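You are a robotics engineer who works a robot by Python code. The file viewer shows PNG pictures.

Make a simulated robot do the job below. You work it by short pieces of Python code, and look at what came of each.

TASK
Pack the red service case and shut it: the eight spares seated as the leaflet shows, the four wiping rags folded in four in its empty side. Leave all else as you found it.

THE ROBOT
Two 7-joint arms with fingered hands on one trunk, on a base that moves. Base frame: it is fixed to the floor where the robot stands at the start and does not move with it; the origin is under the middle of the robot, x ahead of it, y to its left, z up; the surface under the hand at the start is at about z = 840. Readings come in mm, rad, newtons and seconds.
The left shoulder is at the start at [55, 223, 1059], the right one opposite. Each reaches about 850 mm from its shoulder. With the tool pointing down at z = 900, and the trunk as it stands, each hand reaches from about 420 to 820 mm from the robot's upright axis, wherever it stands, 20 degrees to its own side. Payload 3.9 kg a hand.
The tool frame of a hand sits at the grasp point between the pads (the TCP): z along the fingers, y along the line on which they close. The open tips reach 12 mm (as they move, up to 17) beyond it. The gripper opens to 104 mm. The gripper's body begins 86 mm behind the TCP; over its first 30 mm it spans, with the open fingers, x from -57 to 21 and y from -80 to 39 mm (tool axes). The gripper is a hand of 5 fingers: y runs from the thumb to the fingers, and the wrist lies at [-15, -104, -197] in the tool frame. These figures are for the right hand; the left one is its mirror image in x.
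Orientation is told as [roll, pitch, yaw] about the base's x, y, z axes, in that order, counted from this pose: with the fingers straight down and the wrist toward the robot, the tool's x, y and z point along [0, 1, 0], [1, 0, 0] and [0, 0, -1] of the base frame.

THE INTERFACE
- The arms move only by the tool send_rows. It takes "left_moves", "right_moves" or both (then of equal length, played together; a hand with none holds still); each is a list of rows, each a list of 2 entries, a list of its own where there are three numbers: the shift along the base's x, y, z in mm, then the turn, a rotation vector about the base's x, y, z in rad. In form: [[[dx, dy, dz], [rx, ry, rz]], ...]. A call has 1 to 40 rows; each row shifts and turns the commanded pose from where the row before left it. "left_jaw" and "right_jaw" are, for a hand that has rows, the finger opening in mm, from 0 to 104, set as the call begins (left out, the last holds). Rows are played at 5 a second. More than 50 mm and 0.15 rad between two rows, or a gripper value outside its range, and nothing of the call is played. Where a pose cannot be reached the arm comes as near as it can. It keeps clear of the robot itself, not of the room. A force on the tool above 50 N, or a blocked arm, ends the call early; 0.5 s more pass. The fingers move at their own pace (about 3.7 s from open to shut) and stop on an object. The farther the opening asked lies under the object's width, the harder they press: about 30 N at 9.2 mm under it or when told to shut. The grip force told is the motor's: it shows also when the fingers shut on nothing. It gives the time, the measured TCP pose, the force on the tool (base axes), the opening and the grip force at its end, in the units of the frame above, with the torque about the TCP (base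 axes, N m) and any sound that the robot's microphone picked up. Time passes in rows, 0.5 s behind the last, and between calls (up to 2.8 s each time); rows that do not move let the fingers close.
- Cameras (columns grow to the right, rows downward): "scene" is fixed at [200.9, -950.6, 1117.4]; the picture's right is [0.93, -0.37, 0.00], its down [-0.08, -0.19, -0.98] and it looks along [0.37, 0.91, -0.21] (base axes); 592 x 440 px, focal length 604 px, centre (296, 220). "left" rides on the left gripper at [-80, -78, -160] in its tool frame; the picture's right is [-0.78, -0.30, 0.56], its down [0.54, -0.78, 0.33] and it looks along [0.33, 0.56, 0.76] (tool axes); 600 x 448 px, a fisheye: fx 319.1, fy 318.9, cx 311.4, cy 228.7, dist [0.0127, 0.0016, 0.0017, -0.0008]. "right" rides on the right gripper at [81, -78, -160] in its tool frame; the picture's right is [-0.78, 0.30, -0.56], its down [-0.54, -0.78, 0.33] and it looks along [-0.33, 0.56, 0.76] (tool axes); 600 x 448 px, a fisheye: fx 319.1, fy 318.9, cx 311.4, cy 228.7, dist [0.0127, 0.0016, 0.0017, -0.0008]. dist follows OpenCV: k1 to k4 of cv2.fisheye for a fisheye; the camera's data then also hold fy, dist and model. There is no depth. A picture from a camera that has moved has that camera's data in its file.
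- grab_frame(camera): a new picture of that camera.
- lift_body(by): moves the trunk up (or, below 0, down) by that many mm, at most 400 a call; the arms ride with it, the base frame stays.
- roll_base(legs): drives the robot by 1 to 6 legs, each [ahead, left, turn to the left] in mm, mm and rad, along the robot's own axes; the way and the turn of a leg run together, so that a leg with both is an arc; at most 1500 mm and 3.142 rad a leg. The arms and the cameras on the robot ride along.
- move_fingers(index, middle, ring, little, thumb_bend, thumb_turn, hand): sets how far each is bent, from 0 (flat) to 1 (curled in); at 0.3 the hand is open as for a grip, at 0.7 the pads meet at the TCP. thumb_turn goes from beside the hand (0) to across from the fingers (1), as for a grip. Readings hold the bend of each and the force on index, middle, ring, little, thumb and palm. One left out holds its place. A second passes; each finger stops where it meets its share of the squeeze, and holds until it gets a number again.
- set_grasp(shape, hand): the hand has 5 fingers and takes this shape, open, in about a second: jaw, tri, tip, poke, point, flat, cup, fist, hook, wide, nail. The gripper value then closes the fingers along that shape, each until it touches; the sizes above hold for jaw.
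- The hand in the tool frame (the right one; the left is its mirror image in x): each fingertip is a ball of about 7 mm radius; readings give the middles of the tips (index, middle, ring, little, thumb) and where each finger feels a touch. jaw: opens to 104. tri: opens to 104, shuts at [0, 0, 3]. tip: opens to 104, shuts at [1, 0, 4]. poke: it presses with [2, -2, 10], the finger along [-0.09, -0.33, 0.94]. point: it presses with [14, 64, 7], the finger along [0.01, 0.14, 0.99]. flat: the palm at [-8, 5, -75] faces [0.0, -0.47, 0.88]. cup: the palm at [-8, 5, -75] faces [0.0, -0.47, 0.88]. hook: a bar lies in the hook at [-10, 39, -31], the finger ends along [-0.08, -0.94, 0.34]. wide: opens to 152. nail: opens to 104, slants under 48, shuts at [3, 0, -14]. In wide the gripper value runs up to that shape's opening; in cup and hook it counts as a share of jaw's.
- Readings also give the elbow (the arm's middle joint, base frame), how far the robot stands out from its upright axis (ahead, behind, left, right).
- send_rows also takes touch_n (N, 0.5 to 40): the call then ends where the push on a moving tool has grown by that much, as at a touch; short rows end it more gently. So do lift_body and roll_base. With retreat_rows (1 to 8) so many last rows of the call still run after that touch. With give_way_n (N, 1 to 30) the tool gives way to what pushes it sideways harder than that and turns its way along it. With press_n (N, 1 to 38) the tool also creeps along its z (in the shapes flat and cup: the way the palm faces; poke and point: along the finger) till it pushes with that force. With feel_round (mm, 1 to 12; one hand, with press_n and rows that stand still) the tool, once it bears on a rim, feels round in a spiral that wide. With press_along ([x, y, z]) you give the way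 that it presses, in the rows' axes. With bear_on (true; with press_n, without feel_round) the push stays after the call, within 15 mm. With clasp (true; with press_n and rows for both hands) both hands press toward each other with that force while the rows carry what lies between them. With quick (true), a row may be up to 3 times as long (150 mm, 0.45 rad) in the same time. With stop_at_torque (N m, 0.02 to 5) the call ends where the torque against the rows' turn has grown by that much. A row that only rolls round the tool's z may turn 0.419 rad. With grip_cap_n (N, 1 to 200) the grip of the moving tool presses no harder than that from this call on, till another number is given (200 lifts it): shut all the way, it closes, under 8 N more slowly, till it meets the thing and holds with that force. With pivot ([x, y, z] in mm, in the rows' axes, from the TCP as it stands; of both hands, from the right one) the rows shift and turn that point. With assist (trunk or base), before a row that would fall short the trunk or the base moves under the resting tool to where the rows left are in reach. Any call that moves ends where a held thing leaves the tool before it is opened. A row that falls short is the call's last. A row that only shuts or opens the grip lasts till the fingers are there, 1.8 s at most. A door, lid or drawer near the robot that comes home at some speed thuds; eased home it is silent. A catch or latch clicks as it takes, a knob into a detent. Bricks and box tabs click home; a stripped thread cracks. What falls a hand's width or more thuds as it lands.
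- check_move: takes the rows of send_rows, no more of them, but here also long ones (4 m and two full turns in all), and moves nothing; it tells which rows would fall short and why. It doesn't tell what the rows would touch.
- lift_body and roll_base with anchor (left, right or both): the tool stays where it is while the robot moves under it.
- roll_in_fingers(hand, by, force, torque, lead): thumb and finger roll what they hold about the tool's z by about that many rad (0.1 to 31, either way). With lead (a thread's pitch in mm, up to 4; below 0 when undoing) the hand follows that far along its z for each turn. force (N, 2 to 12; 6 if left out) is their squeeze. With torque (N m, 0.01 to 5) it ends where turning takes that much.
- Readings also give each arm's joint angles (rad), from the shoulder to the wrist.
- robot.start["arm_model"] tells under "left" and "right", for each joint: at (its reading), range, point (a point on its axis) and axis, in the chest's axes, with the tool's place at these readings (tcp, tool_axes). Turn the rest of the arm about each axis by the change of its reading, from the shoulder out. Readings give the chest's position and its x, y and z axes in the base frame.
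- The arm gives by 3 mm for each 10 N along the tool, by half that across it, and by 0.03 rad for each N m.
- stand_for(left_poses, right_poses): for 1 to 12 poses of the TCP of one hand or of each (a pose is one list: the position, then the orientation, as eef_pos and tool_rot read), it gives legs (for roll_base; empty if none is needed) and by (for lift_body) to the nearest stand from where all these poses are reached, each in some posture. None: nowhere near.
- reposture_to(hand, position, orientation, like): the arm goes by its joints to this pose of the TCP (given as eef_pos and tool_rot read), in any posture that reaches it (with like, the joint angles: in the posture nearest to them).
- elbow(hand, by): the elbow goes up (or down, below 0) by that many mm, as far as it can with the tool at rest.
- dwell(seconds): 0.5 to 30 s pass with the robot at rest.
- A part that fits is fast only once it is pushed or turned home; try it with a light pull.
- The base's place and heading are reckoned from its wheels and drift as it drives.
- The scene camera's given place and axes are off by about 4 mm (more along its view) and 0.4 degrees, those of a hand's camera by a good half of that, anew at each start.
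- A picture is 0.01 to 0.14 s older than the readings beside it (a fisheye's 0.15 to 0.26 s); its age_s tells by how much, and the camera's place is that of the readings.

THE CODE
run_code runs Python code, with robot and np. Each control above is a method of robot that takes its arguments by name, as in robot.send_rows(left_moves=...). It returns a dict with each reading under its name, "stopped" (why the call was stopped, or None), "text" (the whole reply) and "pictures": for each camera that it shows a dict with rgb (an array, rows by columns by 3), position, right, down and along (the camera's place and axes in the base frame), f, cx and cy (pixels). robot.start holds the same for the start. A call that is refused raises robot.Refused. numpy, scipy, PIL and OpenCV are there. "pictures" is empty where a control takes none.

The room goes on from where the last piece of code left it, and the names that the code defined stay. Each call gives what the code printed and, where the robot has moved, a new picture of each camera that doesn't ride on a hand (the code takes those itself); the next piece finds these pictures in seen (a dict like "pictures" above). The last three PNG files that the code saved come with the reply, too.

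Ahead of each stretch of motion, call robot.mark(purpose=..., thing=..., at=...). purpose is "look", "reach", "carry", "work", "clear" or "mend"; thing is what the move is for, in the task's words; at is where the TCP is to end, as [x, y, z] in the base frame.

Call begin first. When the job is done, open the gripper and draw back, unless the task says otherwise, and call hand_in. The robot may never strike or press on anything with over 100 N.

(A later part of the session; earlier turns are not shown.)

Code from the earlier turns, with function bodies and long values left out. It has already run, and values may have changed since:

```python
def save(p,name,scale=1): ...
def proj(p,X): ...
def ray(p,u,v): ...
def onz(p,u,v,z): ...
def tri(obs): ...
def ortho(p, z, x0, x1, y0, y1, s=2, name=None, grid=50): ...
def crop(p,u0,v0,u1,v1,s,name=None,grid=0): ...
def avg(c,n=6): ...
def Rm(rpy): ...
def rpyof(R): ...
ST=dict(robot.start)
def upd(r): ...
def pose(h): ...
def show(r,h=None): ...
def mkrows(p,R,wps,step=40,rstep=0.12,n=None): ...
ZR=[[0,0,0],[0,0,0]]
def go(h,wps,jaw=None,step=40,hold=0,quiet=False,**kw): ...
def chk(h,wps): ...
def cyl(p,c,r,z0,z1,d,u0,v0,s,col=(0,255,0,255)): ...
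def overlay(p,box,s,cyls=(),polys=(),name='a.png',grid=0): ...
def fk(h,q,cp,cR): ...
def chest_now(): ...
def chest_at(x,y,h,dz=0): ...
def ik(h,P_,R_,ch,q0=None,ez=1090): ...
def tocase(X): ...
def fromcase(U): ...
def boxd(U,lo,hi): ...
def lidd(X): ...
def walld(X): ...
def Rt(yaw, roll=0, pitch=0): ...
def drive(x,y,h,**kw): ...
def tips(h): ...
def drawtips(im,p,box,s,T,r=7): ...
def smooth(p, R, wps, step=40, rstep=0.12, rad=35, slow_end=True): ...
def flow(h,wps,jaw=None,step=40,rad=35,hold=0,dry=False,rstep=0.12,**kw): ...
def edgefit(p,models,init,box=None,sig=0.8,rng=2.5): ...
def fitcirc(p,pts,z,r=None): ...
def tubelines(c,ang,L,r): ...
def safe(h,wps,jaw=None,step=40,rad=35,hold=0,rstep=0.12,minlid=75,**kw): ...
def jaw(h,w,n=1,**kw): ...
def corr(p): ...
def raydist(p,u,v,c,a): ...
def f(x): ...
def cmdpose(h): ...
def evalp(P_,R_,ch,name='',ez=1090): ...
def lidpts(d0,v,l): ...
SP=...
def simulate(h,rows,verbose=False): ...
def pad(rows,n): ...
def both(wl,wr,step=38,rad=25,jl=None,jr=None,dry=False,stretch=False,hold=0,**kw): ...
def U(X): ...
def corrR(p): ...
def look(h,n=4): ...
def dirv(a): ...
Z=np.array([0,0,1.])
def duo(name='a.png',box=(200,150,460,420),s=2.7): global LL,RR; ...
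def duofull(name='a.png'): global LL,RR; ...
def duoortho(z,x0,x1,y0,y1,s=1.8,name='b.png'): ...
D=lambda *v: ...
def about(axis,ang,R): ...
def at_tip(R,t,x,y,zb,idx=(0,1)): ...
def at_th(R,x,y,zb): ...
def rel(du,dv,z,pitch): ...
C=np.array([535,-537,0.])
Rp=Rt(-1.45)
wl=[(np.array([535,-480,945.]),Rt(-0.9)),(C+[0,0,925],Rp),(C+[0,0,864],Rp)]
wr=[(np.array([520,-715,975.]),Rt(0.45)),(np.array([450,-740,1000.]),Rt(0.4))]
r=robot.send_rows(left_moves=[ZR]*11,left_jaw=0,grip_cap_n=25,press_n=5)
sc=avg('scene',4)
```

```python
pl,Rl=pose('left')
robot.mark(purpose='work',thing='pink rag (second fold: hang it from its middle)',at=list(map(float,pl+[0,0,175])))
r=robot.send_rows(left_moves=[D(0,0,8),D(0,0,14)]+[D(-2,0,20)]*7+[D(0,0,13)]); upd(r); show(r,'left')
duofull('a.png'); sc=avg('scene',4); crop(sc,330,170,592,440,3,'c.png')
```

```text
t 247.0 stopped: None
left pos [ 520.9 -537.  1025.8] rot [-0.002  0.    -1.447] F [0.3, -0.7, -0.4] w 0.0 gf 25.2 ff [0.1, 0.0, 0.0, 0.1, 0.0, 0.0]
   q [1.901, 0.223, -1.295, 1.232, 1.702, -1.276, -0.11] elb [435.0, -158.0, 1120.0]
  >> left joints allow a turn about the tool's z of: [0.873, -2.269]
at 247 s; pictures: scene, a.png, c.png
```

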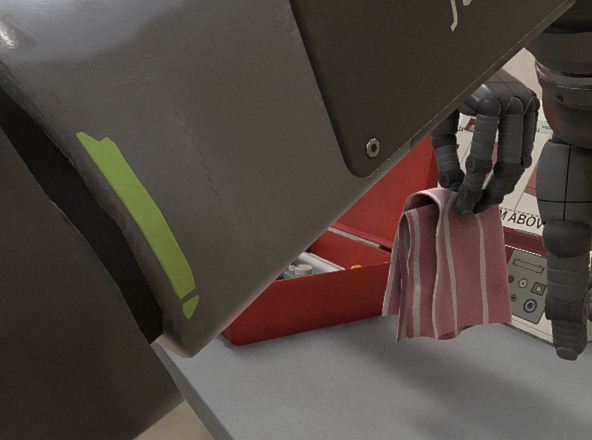

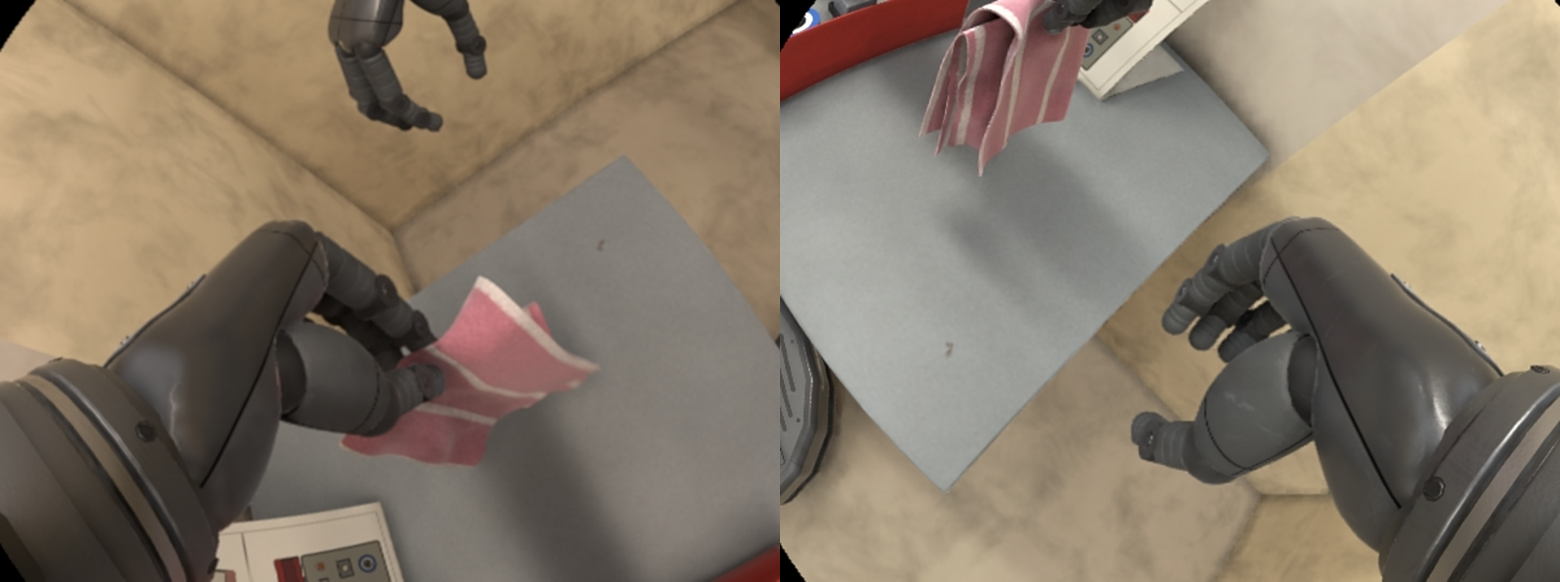

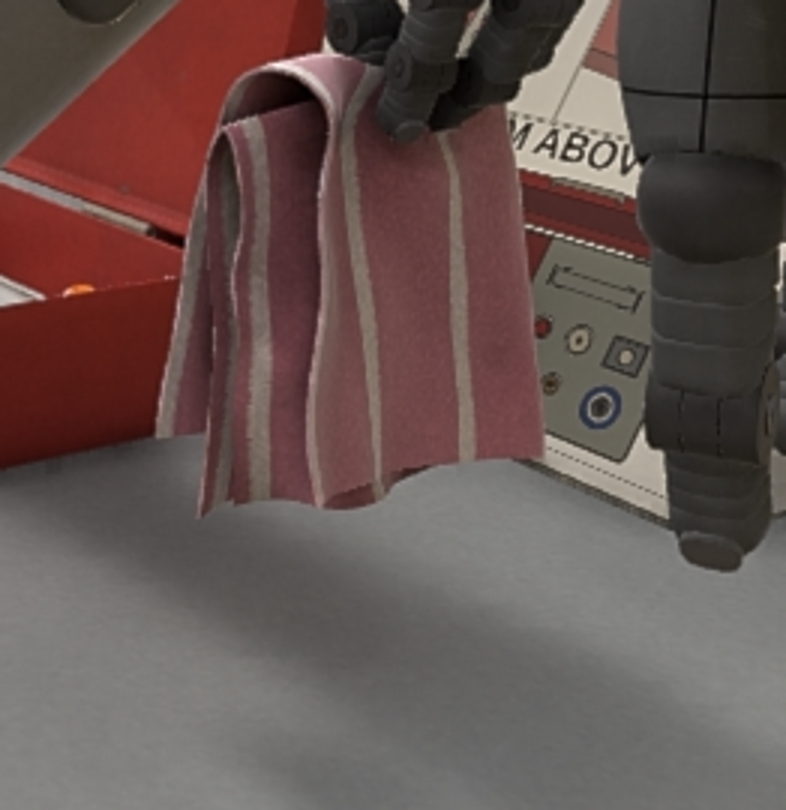

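```python
Rc=Rt(0.121-np.pi/2)
def cp(u,v,z): return fromcase(np.array([u,v,z],float))
for u in (-72,-168):
    wps=[(np.array([440,-420,1065.]),Rc),(cp(-150,-100,1065),Rc),(cp(u,40,1050),Rc),(cp(u,35,1000),Rc),(cp(u,-20,965),Rc),(cp(u,-70,925),Rc),(cp(u,-130,868),Rc)]
    print(u,[np.round(w[0]) for w in wps]); flow('left',wps,dry=True)
```

```text
-72 [array([ 440., -420., 1065.]), array([ 414.,  -11., 1065.]), array([ 474.,  137., 1050.]), array([ 475.,  132., 1000.]), array([481.,  77., 965.]), array([487.,  28., 925.]), array([495., -32., 868.])]
sim gaps: arm-lid 55 cam-lid 163 hand-lid 26 wall 302; end elbow [ 219.  194. 1074.] [ 0.83  1.63 -0.69  1.79  2.18 -1.2  -1.09]
25 every row is in reach
-168 [array([ 440., -420., 1065.]), array([ 414.,  -11., 1065.]), array([ 379.,  125., 1050.]), array([ 380.,  120., 1000.]), array([386.,  66., 965.]), array([392.,  16., 925.]), array([399., -43., 868.])]
sim gaps: arm-lid 131 cam-lid 256 hand-lid 120 wall 355; end elbow [ 137.  210. 1060.] [ 1.72  1.86 -1.54  2.15  2.1  -1.19 -0.97]
25 every row is in reach
at 247 s; pictures: scene
```

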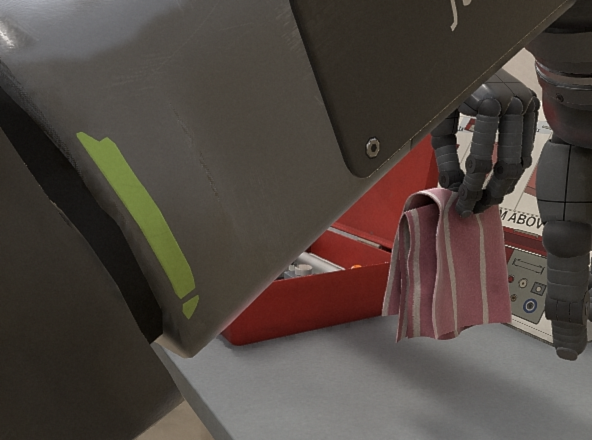

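```python
wps=[(np.array([450,-440,1065.]),Rc),(cp(-140,-120,1065),Rc),(cp(-85,40,1058),Rc),(cp(-76,42,1020),Rc)]
robot.mark(purpose='carry',thing='pink rag, folded in four',at=list(map(float,cp(-74,-130,868))))
flow('left',wps,dry=True)
safe('left',wps,step=40,rad=40,minlid=20)
L=look('left'); 
ovp=[cp(0,0,910),cp(-235,0,910),cp(-235,-196,905),cp(0,-196,905)]
import cv2
im=L['rgb'].copy().astype(np.uint8)
for P in ovp:
    u,v=proj(L,P)[:2] if np.ndim(proj(L,P))==1 else proj(L,P)[0][:2]
    cv2.circle(im,(int(u),int(v)),3,(0,255,255),1)
from PIL import Image
Image.fromarray(im).resize((1200,896)).save('a.png')
```

```text
sim gaps: arm-lid 132 cam-lid 235 hand-lid 72 wall 306; end elbow [ 197.  198. 1099.] [ 0.95  1.71 -0.4   1.27  2.23 -1.87 -1.3 ]
19 every row is in reach
t 252.4 stopped: None
left pos [ 469.9  140.7 1020.9] rot [-0.004 -0.005 -1.457] F [0.0, -0.7, -0.2] w 0.0 gf 24.9 ff [0.1, 0.0, 0.0, 0.0, 0.0, 0.1]
   q [0.941, 1.696, -0.382, 1.257, 2.22, -1.892, -1.299] elb [199.0, 198.0, 1098.0]
  >> left joints allow a turn about the tool's z of: [0.0, -4.887]
at 253 s; pictures: scene, a.png
```

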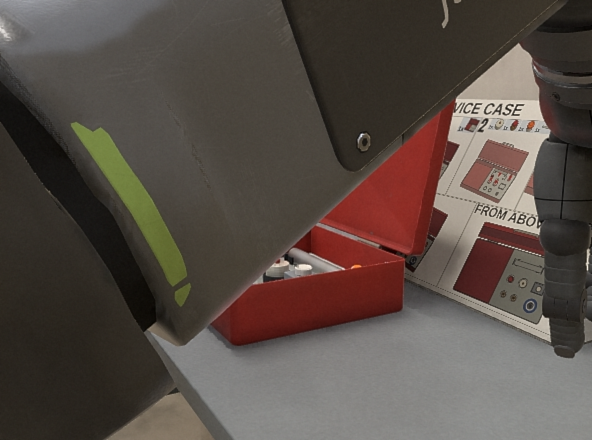

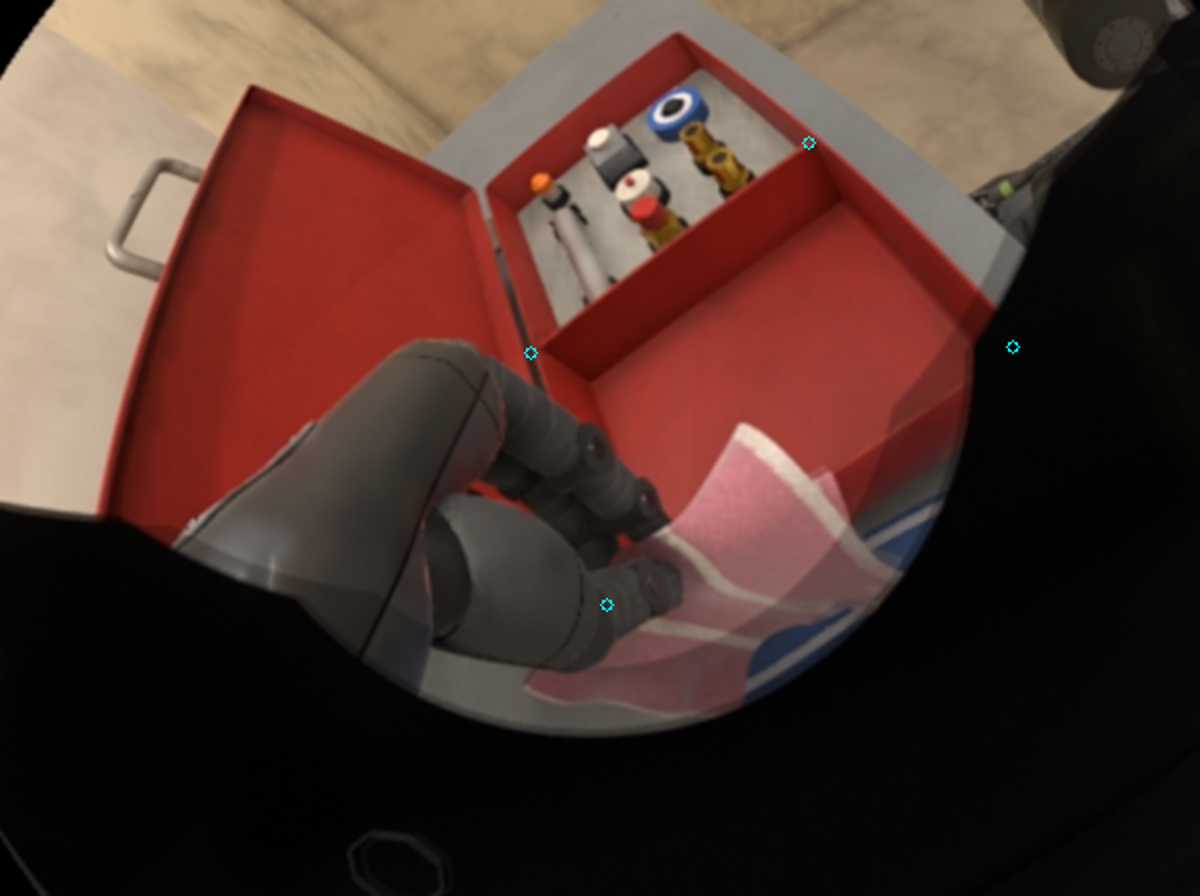

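```python
u=-74
wps=[(cp(u,30,998),Rc),(cp(u,-20,968),Rc),(cp(u,-70,930),Rc),(cp(u,-108,893),Rc),(cp(u,-132,868),Rc)]
safe('left',wps,step=16,rad=15,minlid=20)
L=look('left'); save(L,'a.png',2)
```

```text
t 257.7 stopped: None
left pos [493.2 -35.8 869.1] rot [-0.002 -0.005 -1.449] F [0.0, 0.0, -0.1] w 0.0 gf 24.7 ff [0.0, 0.1, 0.0, 0.0, 0.0, 0.0]
   q [0.873, 1.625, -0.735, 1.801, 2.169, -1.196, -1.079] elb [218.0, 195.0, 1074.0]
  >> left joints allow a turn about the tool's z of: [2.443, -2.269]
at 258 s; pictures: scene, a.png
```

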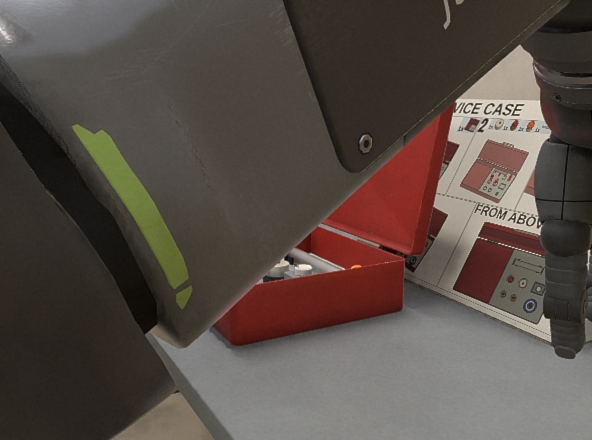

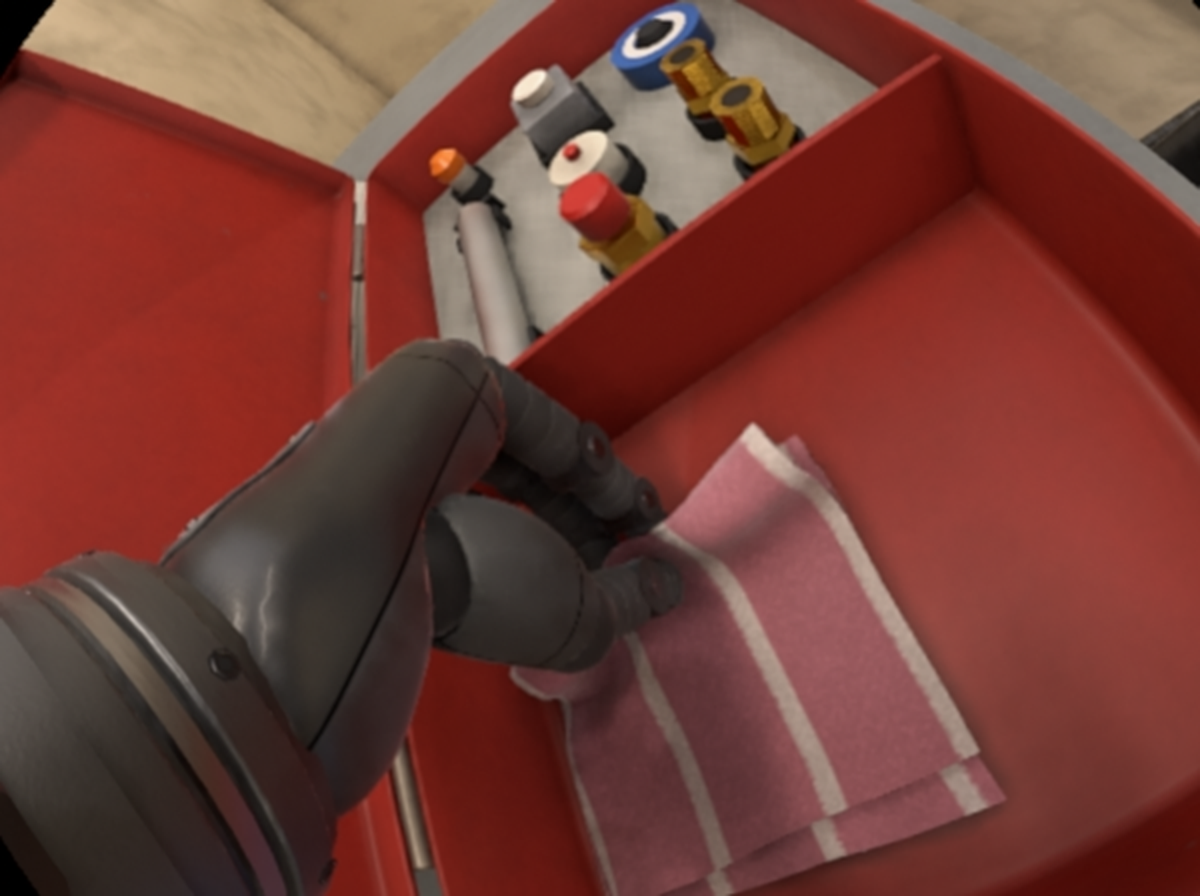

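```python
pl,Rl=pose('left'); ev=dirv(0.121+np.pi/2); eu=dirv(0.121)
robot.mark(purpose='clear',thing='pink rag',at=list(map(float,pl+[0,0,100]-eu*30)))
rows=[D(*(-ev*2)),D(*(-ev*2+Z*1)),D(*(-ev*2+Z*2)),D(*(-ev*2+Z*4)),D(*(-ev*1+Z*10)),D(0,0,20),D(*(Z*25-eu*5)),D(*(Z*25-eu*12)),D(*(Z*14-eu*14))]
r=robot.send_rows(left_moves=rows,left_jaw=36); upd(r); show(r,'left')
L=look('left'); save(L,'a.png',2); ortho(L,855,300,620,-150,150,3,'b.png')
```

```text
t 259.9 stopped: None
left pos [462.5 -49.2 970.1] rot [ 0.    -0.007 -1.449] F [-0.2, -0.4, -0.2] w 35.5 gf 0.0 ff [0.0, 0.0, 0.0, 0.1, 0.1, 0.0]
   q [1.009, 1.656, -0.557, 1.881, 2.215, -1.407, -0.855] elb [207.0, 197.0, 1085.0]
  >> left joints allow a turn about the tool's z of: [0.873, -3.84]
at 260 s; pictures: scene, a.png, b.png
```

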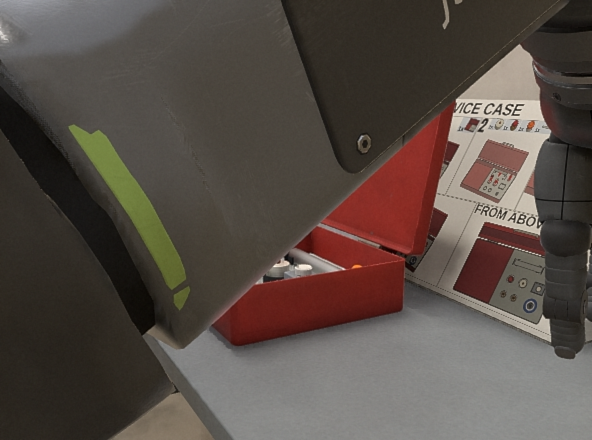

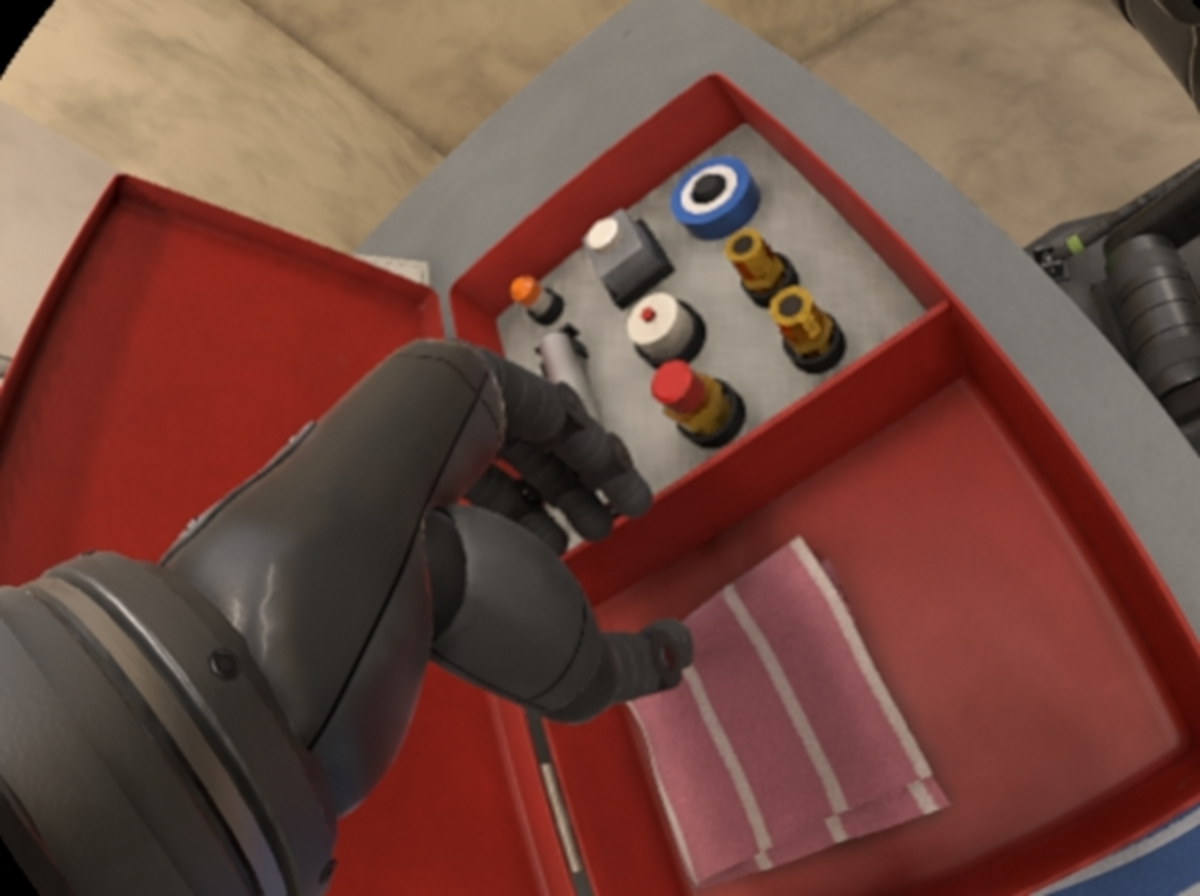

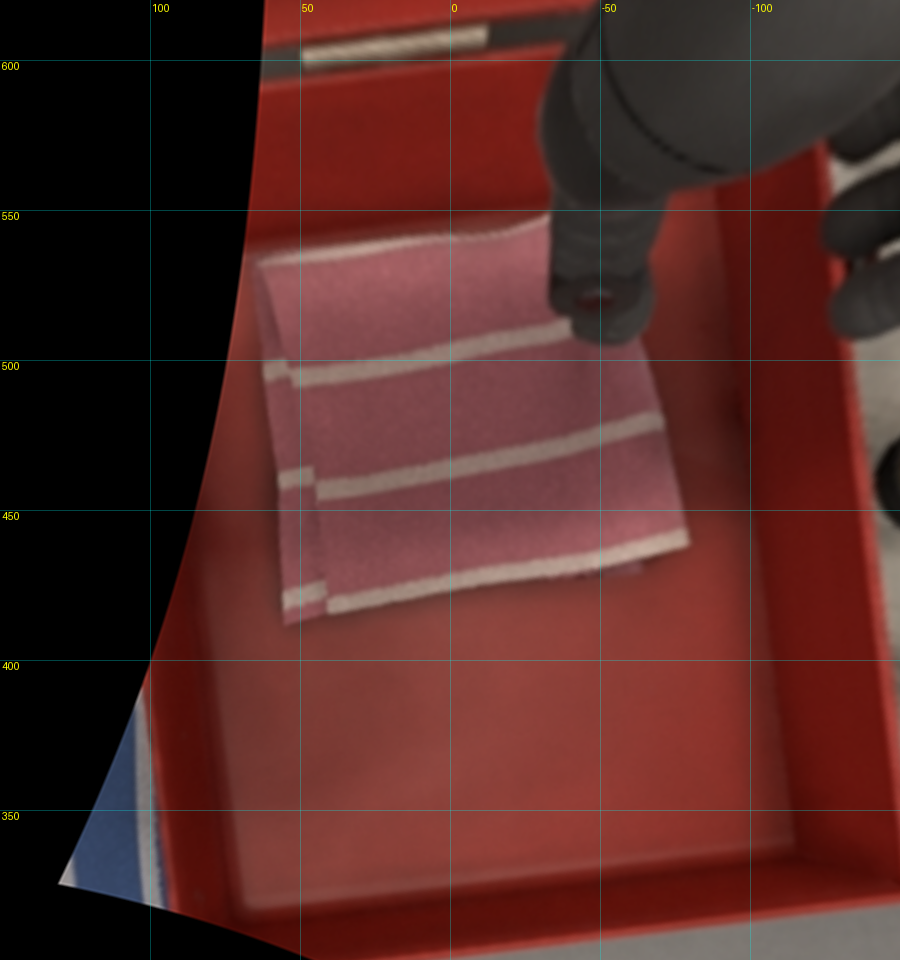

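```python
def drive_sim(x,y,h,n=12,verbose=False):
    x0,y0,h0=ST['robot x, y, heading'];th=h-h0
    R2=lambda a:np.array([[np.cos(a),-np.sin(a),0],[np.sin(a),np.cos(a),0],[0,0,1]])
    Dd=(R2(-h0)@[x-x0,y-y0,0])[:2]
    Vf=lambda t:np.eye(2) if abs(t)<1e-4 else np.array([[np.sin(t),-(1-np.cos(t))],[1-np.cos(t),np.sin(t)]])/t
    a=np.linalg.solve(Vf(th),Dd); ch=chest_now(); out=[]
    for s in np.linspace(0,1,n+1):
        b=np.array([x0,y0,0])+R2(h0)@np.r_[Vf(th*s)@(a*s),0]; T=R2(th*s); row=[]
        for hh in('left','right'):
            p,R=pose(hh); m=np.array([1 if hh=='left' else -1,1,1])
            pts=np.array(fk(hh,np.array(ST[hh+'_joint angles']),*ch)[2]); arm=np.r_[np.linspace(pts[1],pts[3],8),np.linspace(pts[3],pts[5],10)]
            X=p+(SP[:,:3]*m)@R.T
            f=lambda X:(X-[x0,y0,0])@T.T+b
            row+= [min((lidd(f(arm))-45).min(),(lidd(f(X))-SP[:,3]).min()),*f(p[None])[0][:2]]
        row.append(262-0.121*b[1]-b[0]); out.append(row)
        if verbose: print(np.round(b[:2]),np.round(row))
    return np.array(out)
o=drive_sim(-100,180,0.12,verbose=True)
```

```text
[  -2. -315.] [  83.  463.  -49.  404.  450. -737.  302.]
[  -2. -272.] [  86.  453.    9.  344.  464. -679.  297.]
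[  -4. -230.] [  90.  441.   67.  285.  476. -621.  294.]
[  -7. -188.] [  99.  428.  124.  228.  486. -562.  292.]
[ -12. -146.] [ 132.  412.  181.  174.  493. -502.  291.]
[ -18. -104.] [ 171.  394.  237.  127.  499. -443.  292.]
[-25. -62.] [ 217.  375.  293.   92.  503. -383.  295.]
[-34. -21.] [ 269.  353.  348.   78.  505. -324.  299.]
[-45.  20.] [ 324.  330.  402.   72.  505. -264.  304.]
[-56.  61.] [ 381.  305.  455.   68.  502. -204.  311.]
[-70. 101.] [ 438.  278.  508.   66.  498. -144.  319.]
[-84. 141.] [497. 249. 559.  66. 492. -85. 329.]
[-100.  180.] [555. 219. 610.  68. 483. -26. 340.]
at 260 s; pictures: none, as the robot has not moved
```

```python
robot.mark(purpose='reach',thing='blue rag',at=[398.,241.,930.])
r=drive(-100,180,0.12)
duofull('a.png')
```

```text
t 263.3 stopped: None
left pos [214.1 609.8 969.6] rot [-0.002 -0.003 -1.028] F [0.2, -0.5, -0.2] w 35.5 gf 0.1 ff [0.1, 0.0, 0.0, 0.0, 0.0, 0.0]
   q [1.009, 1.651, -0.553, 1.878, 2.208, -1.414, -0.85] elb [-118.0, 730.0, 1084.0]
right pos [ 483.8  -23.4 1000.7] rot [0.004 0.002 0.822] F [-0.2, -0.3, -0.2] w 40.2 gf 0.0 ff [0.1, 0.0, 0.1, 0.1, 0.0, 0.1]
   q [1.639, 0.977, -1.0, 1.595, 1.593, -1.428, -0.086] elb [211.0, -272.0, 1055.0]
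[-100.3, 179.6, 0.124] [-85.4, 179.7, 1066.4]
at 263 s; pictures: scene, a.png
```

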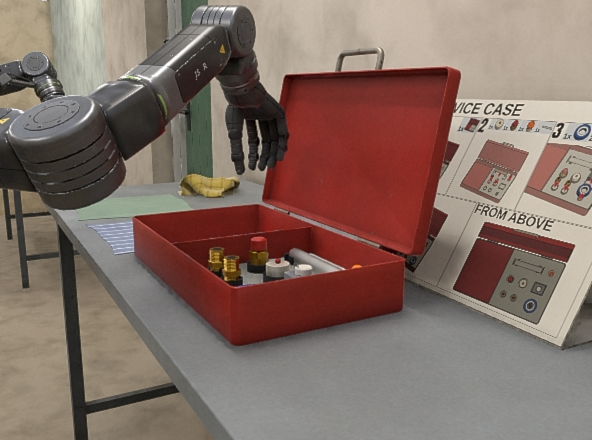

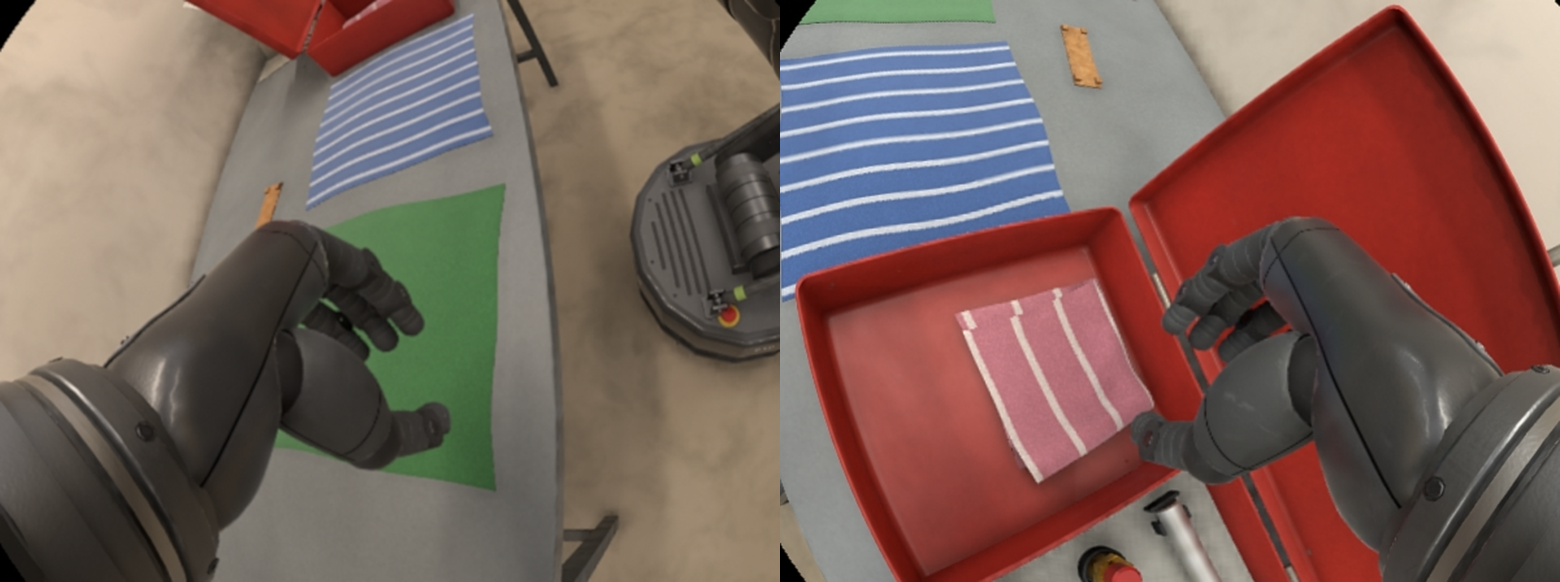

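```python
A=0.11; eu=dirv(A); ev=dirv(A+np.pi/2); C=np.array([398,241,0.])
Rl4=Rt(A-0.42); Rr4=Rt(A+0.42)
wl=[(C+ev*200-eu*30+Z*975,Rt(A-0.6)),(C+ev*95+Z*950,Rl4)]
wr=[(C-ev*170+eu*20+Z*990,Rt(A+0.5)),(C-ev*95+Z*950,Rr4)]
both(wl,wr,step=36,rad=30,stretch=True,dry=True)
robot.mark(purpose='reach',thing='blue rag (middle line)',at=list(map(float,C+ev*95+Z*853)))
both(wl,wr,step=36,rad=30,stretch=True,jl=40,jr=40)
duofull('a.png'); duoortho(844,200,640,60,440,s=1.8,name='b.png')
```

```text
10 rows ok
sim gaps: arm-lid 368 cam-lid 334 hand-lid 235 wall 372; end elbow [170. 615. 998.] [ 1.46  0.61 -0.95  1.98  1.07 -1.62  0.72]
sim gaps: arm-lid 187 cam-lid 243 hand-lid 72 wall 330; end elbow [ 265. -198. 1045.] [ 1.63  0.7  -1.17  2.    1.16 -1.48  0.83]
t 266.4 stopped: None
left pos [387.4 334.8 950.3] rot [ 0.002  0.002 -0.309] F [0.5, -0.5, -0.1] w 38.8 gf 0.0 ff [0.0, 0.0, 0.1, 0.0, 0.0, 0.1]
   q [1.429, 0.6, -0.906, 1.988, 1.058, -1.651, 0.703] elb [170.0, 610.0, 993.0]
right pos [408.7 144.4 949.4] rot [0.002 0.002 0.538] F [0.0, -0.2, -0.4] w 40.2 gf 0.0 ff [0.1, 0.1, 0.0, 0.1, 0.0, 0.1]
   q [1.628, 0.705, -1.166, 2.007, 1.164, -1.484, 0.827] elb [265.0, -201.0, 1045.0]
  >> left joints allow a turn about the tool's z of: [3.316, -2.793]
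  >> right joints allow a turn about the tool's z of: [2.793, -3.316]
at 266 s; pictures: scene, a.png, b.png
```

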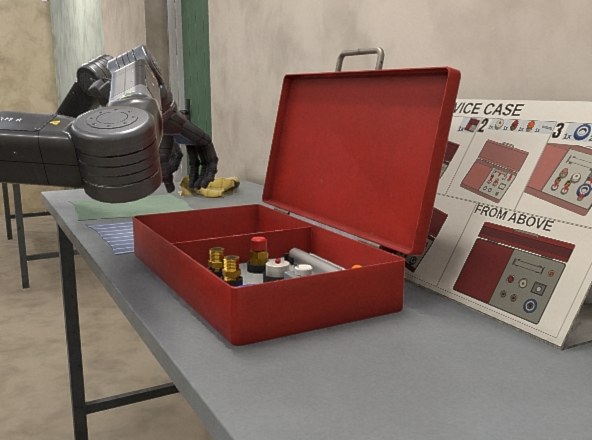

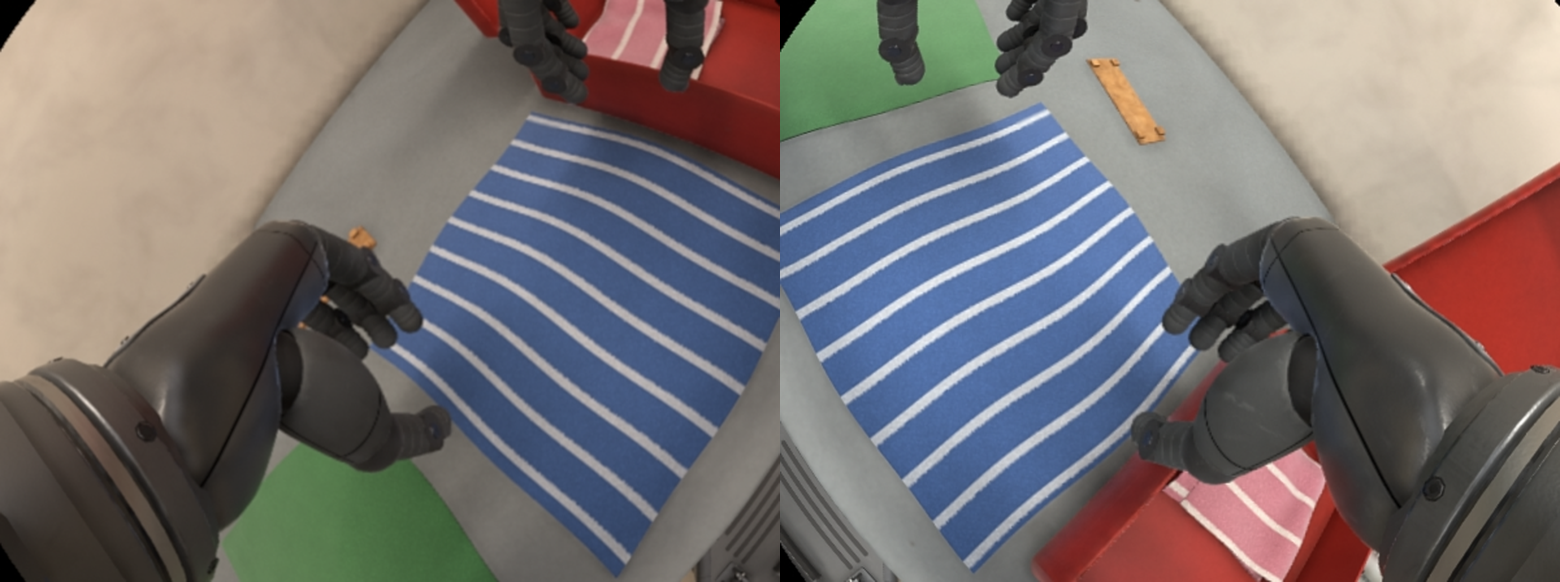

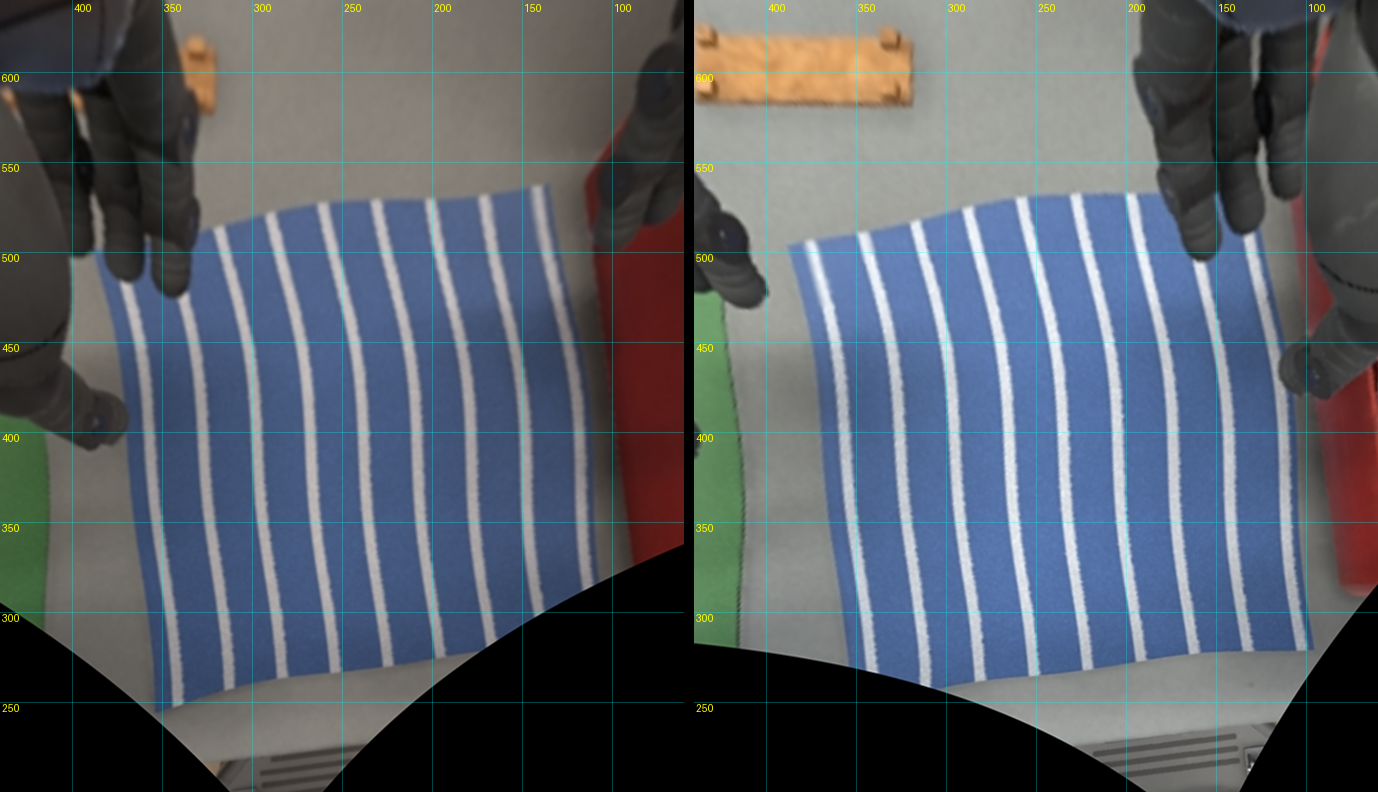

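```python
def pinch2(PL,PR,Rl,Rr,thing,w=40,nclose=9):
    robot.mark(purpose='reach',thing=thing,at=[float(PL[0]),float(PL[1]),853.])
    both([(np.r_[PL[:2],900.],Rl),(np.r_[PL[:2],862.],Rl)],[(np.r_[PR[:2],900.],Rr),(np.r_[PR[:2],862.],Rr)],step=22,rad=10,stretch=True,jl=w,jr=w,touch_n=None) if False else \
    both([(np.r_[PL[:2],900.],Rl),(np.r_[PL[:2],862.],Rl)],[(np.r_[PR[:2],900.],Rr),(np.r_[PR[:2],862.],Rr)],step=22,rad=10,stretch=True,jl=w,jr=w)
    rows=[D(0,0,-4),D(0,0,-2)]+[ZR]*3
    r=upd(robot.send_rows(left_moves=rows,right_moves=rows,press_n=5)); show(r)
    if abs(r['left_eef_pos'][2]-853)>3 or abs(r['right_eef_pos'][2]-853)>3: print('odd height'); return
    robot.mark(purpose='work',thing=thing+' (pinch)',at=list(map(float,pose('left')[0])))
    r=upd(robot.send_rows(left_moves=[ZR]*nclose,right_moves=[ZR]*nclose,left_jaw=0,right_jaw=0,grip_cap_n=25,press_n=5)); show(r)
pinch2(np.array([384,328.]),np.array([405,146.]),Rl4,Rr4,'blue rag (middle line)')
duofull('a.png')
```

```text
t 268.0 stopped: None
left pos [383.8 328.2 861.9] rot [-0.007 -0.005 -0.311] F [0.1, -0.5, -0.5] w 38.8 gf 0.1 ff [0.1, 0.0, 0.1, 0.0, 0.0, 0.1]
   q [1.255, 0.648, -1.002, 2.046, 0.892, -1.489, 0.733] elb [146.0, 619.0, 947.0]
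right pos [403.7 146.5 862.4] rot [-0.005 -0.002  0.529] F [0.0, 0.0, -0.4] w 40.2 gf 0.1 ff [0.0, 0.0, 0.0, 0.1, 0.1, 0.0]
   q [1.477, 0.737, -1.274, 2.068, 0.962, -1.358, 0.897] elb [255.0, -210.0, 1003.0]
  >> left joints allow a turn about the tool's z of: [3.491, -2.269]
  >> right joints allow a turn about the tool's z of: [2.269, -3.491]
t 269.5 stopped: None
left pos [384.2 327.7 852.3] rot [-0.007 -0.007 -0.311] F [0.0, -0.6, 5.8] w 40.2 gf 0.0 ff [0.0, 0.0, 0.0, 0.1, 0.0, 0.0]
   q [1.234, 0.648, -1.011, 2.039, 0.871, -1.468, 0.73] elb [143.0, 619.0, 942.0]
right pos [404.6 147.  852.4] rot [-0.004 -0.003  0.529] F [-0.5, -0.5, 6.3] w 41.0 gf 0.0 ff [0.1, 0.0, 0.0, 0.0, 0.1, 0.0]
   q [1.454, 0.735, -1.283, 2.059, 0.937, -1.34, 0.895] elb [254.1, -209.0, 997.0]
  >> left joints allow a turn about the tool's z of: [3.491, -2.269]
  >> right joints allow a turn about the tool's z of: [2.618, -3.665]
t 273.5 stopped: None
left pos [384.3 327.3 853.1] rot [-0.007 -0.009 -0.311] F [-0.1, -1.2, 5.0] w 0.0 gf 24.9 ff [0.0, 0.0, 0.0, 0.1, 0.0, 0.0]
   q [1.234, 0.648, -1.009, 2.04, 0.869, -1.468, 0.731] elb [143.0, 619.0, 942.0]
right pos [404.4 147.9 853.6] rot [-0.002 -0.005  0.531] F [-1.0, 1.1, 5.2] w 0.0 gf 24.6 ff [0.0, 0.0, 0.0, 0.0, 0.0, 0.0]
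   q [1.456, 0.735, -1.281, 2.063, 0.937, -1.34, 0.895] elb [254.0, -209.0, 998.0]
  >> left joints allow a turn about the tool's z of: [3.491, -2.269]
  >> right joints allow a turn about the tool's z of: [2.269, -3.665]
at 274 s; pictures: scene, a.png
```

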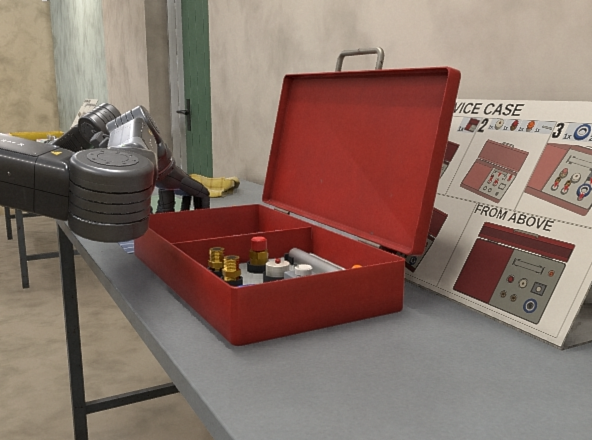

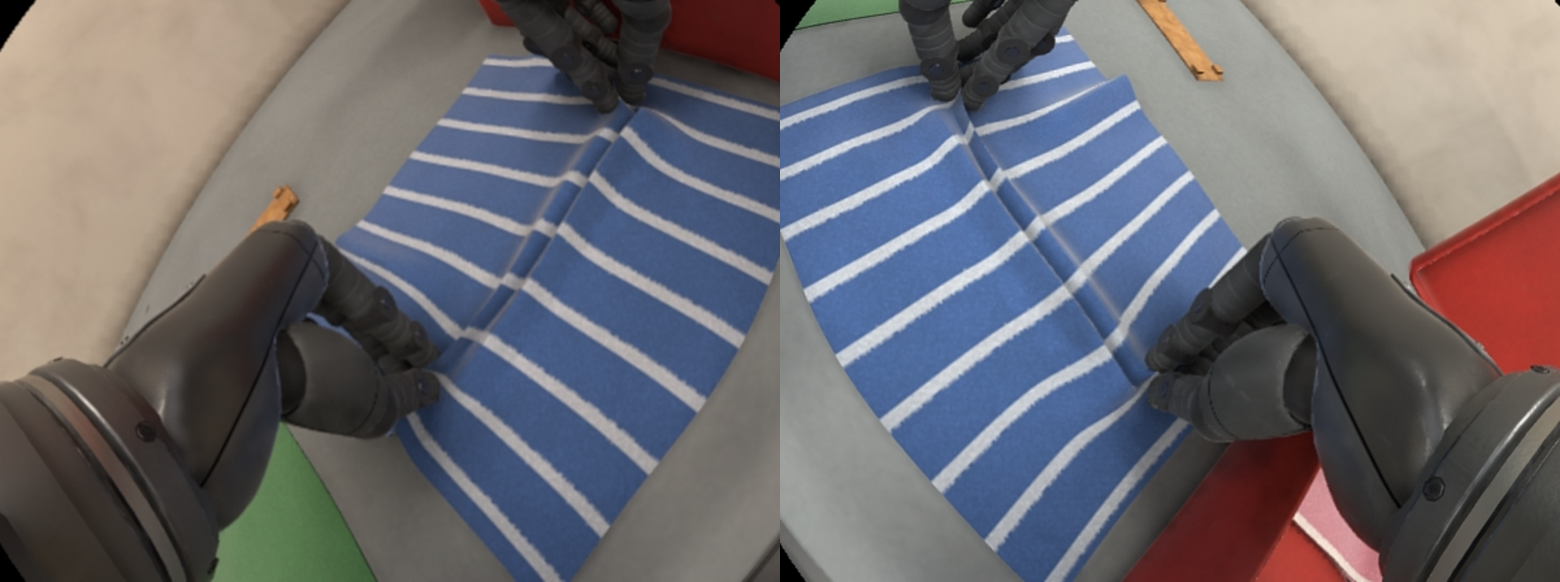

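```python
pl,Rl=pose('left'); pr,Rr=pose('right')
def rel2(du,dv,z,pitch=0):
    return ((np.r_[(pl+eu*du+ev*dv)[:2],z],about(ev,pitch,Rl)),(np.r_[(pr+eu*du+ev*dv)[:2],z],about(ev,pitch,Rr)))
W=[rel2(0,2,890),rel2(-25,8,970),rel2(-55,10,1012)]
wl=[w[0] for w in W]; wr=[w[1] for w in W]
both(wl,wr,step=22,rad=15,dry=True)
robot.mark(purpose='work',thing='blue rag (first fold: hang it from its middle line)',at=list(map(float,wl[-1][0])))
both(wl,wr,step=22,rad=15)
duofull('a.png'); sc=avg('scene',4); crop(sc,60,100,280,280,4,'c.png')
```

```text
8 rows ok
sim gaps: arm-lid 356 cam-lid 320 hand-lid 224 wall 377; end elbow [ 175.  615. 1027.] [ 1.56  0.61 -0.82  2.12  1.23 -1.81  0.85]
sim gaps: arm-lid 226 cam-lid 276 hand-lid 112 wall 378; end elbow [ 270. -190. 1084.] [ 1.77  0.67 -1.09  2.12  1.31 -1.65  0.98]
t 275.6 stopped: None
left pos [ 327.9  331.5 1009.7] rot [-0.005 -0.005 -0.311] F [0.2, -2.8, -0.7] w 0.0 gf 25.2 ff [0.1, 0.0, 0.0, 0.0, 0.0, 0.0]
   q [1.593, 0.646, -0.874, 2.133, 1.255, -1.763, 0.866] elb [168.0, 623.0, 1039.0]
right pos [ 348.2  150.8 1009.8] rot [-0.003 -0.004  0.529] F [0.0, 1.9, -0.4] w 0.0 gf 25.6 ff [0.1, 0.0, 0.0, 0.0, 0.1, 0.0]
   q [1.766, 0.667, -1.087, 2.133, 1.304, -1.656, 0.99] elb [271.0, -190.0, 1083.0]
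  >> left joints allow a turn about the tool's z of: [3.491, -2.793]
  >> right joints allow a turn about the tool's z of: [2.618, -3.491]
at 278 s; pictures: scene, a.png, c.png
```

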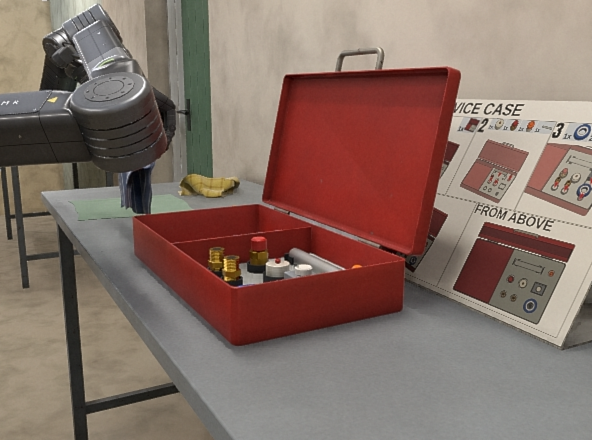

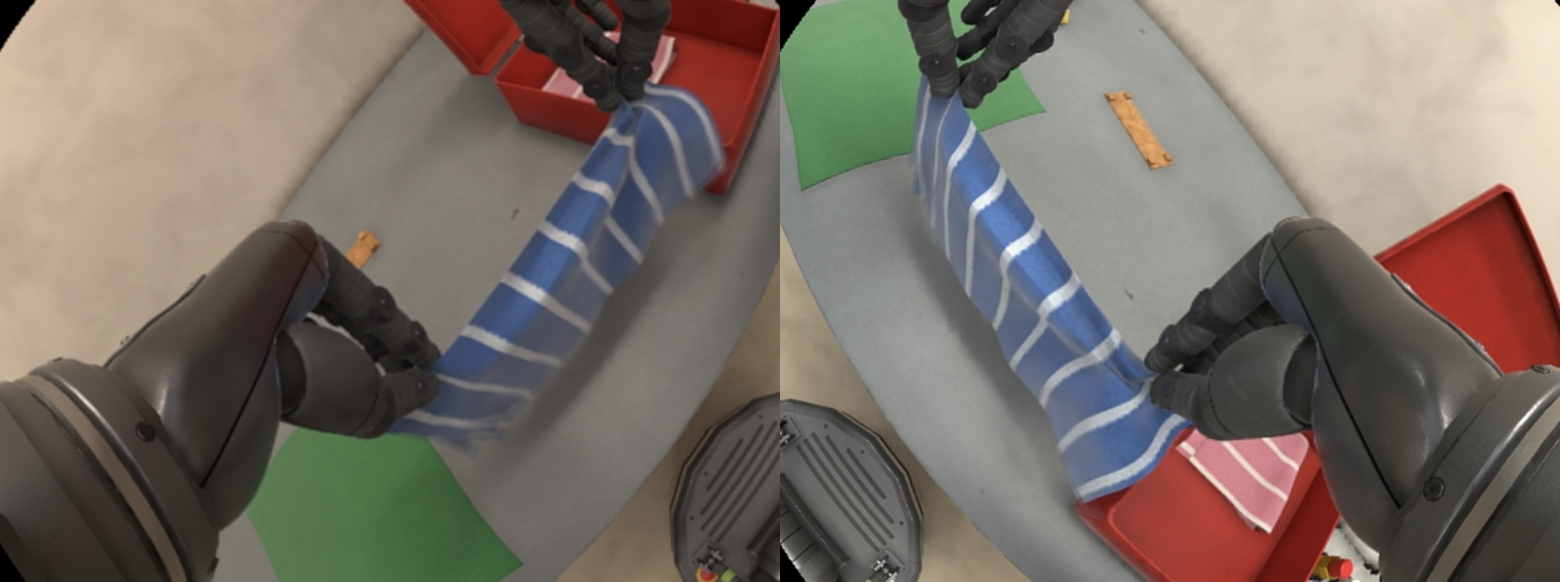

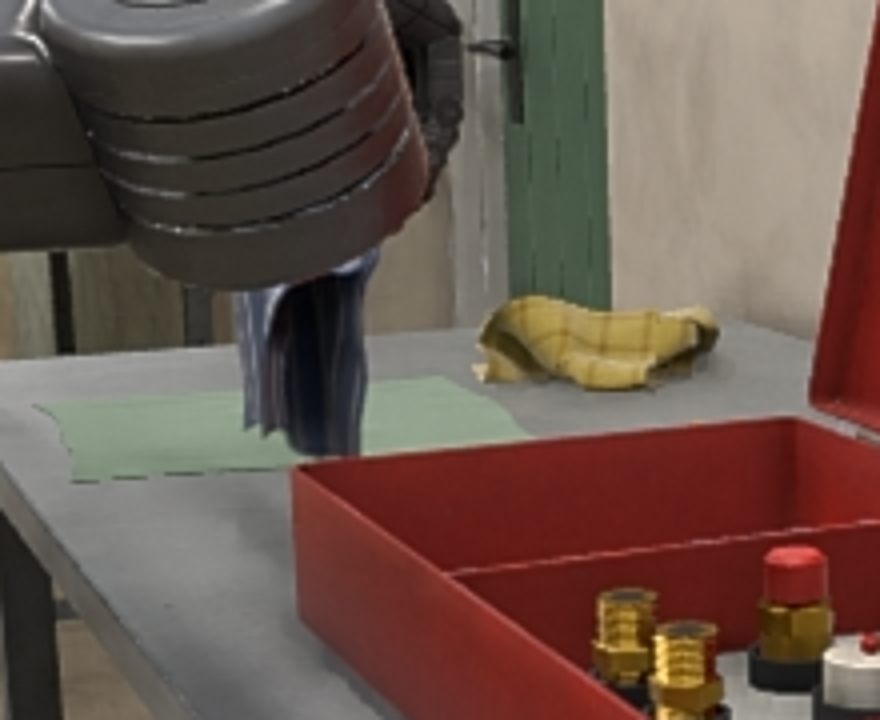

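```python
pl,Rl=pose('left'); pr,Rr=pose('right')
pl=pl-ev*1; pr=pr+ev*1
W=[rel2(14,0,988),rel2(75,0,950,0.04),rel2(120,0,905,0.1),rel2(155,0,868,0.15)]
wl=[w[0] for w in W]; wr=[w[1] for w in W]
both(wl,wr,step=15,rad=10,dry=True)
robot.mark(purpose='work',thing='blue rag (lay it down folded in two)',at=list(map(float,wl[-1][0])))
both(wl,wr,step=15,rad=10)
duofull('a.png')
```

```text
15 rows ok
sim gaps: arm-lid 291 cam-lid 235 hand-lid 205 wall 271; end elbow [192. 578. 981.] [ 1.42  0.48 -1.04  1.47  1.09 -1.42  0.44]
sim gaps: arm-lid 100 cam-lid 170 hand-lid 17 wall 272; end elbow [ 288. -142. 1014.] [ 1.54  0.51 -1.24  1.49  1.17 -1.32  0.55]
t 282.9 stopped: None
left pos [482.  347.8 867.3] rot [-0.066  0.133 -0.318] F [0.4, -1.2, -0.6] w 0.0 gf 25.0 ff [0.0, 0.0, 0.0, 0.0, 0.0, 0.0]
   q [1.407, 0.483, -1.025, 1.492, 1.082, -1.429, 0.435] elb [190.0, 578.0, 978.0]
right pos [502.5 169.3 868.5] rot [0.056 0.133 0.532] F [-0.1, 0.8, -0.2] w 0.0 gf 24.9 ff [0.0, 0.0, 0.0, 0.0, 0.0, 0.0]
   q [1.538, 0.513, -1.236, 1.51, 1.164, -1.332, 0.567] elb [288.0, -143.0, 1014.0]
  >> left joints allow a turn about the tool's z of: [1.396, -2.094]
  >> right joints allow a turn about the tool's z of: [2.094, -1.571]
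at 283 s; pictures: scene, a.png
```

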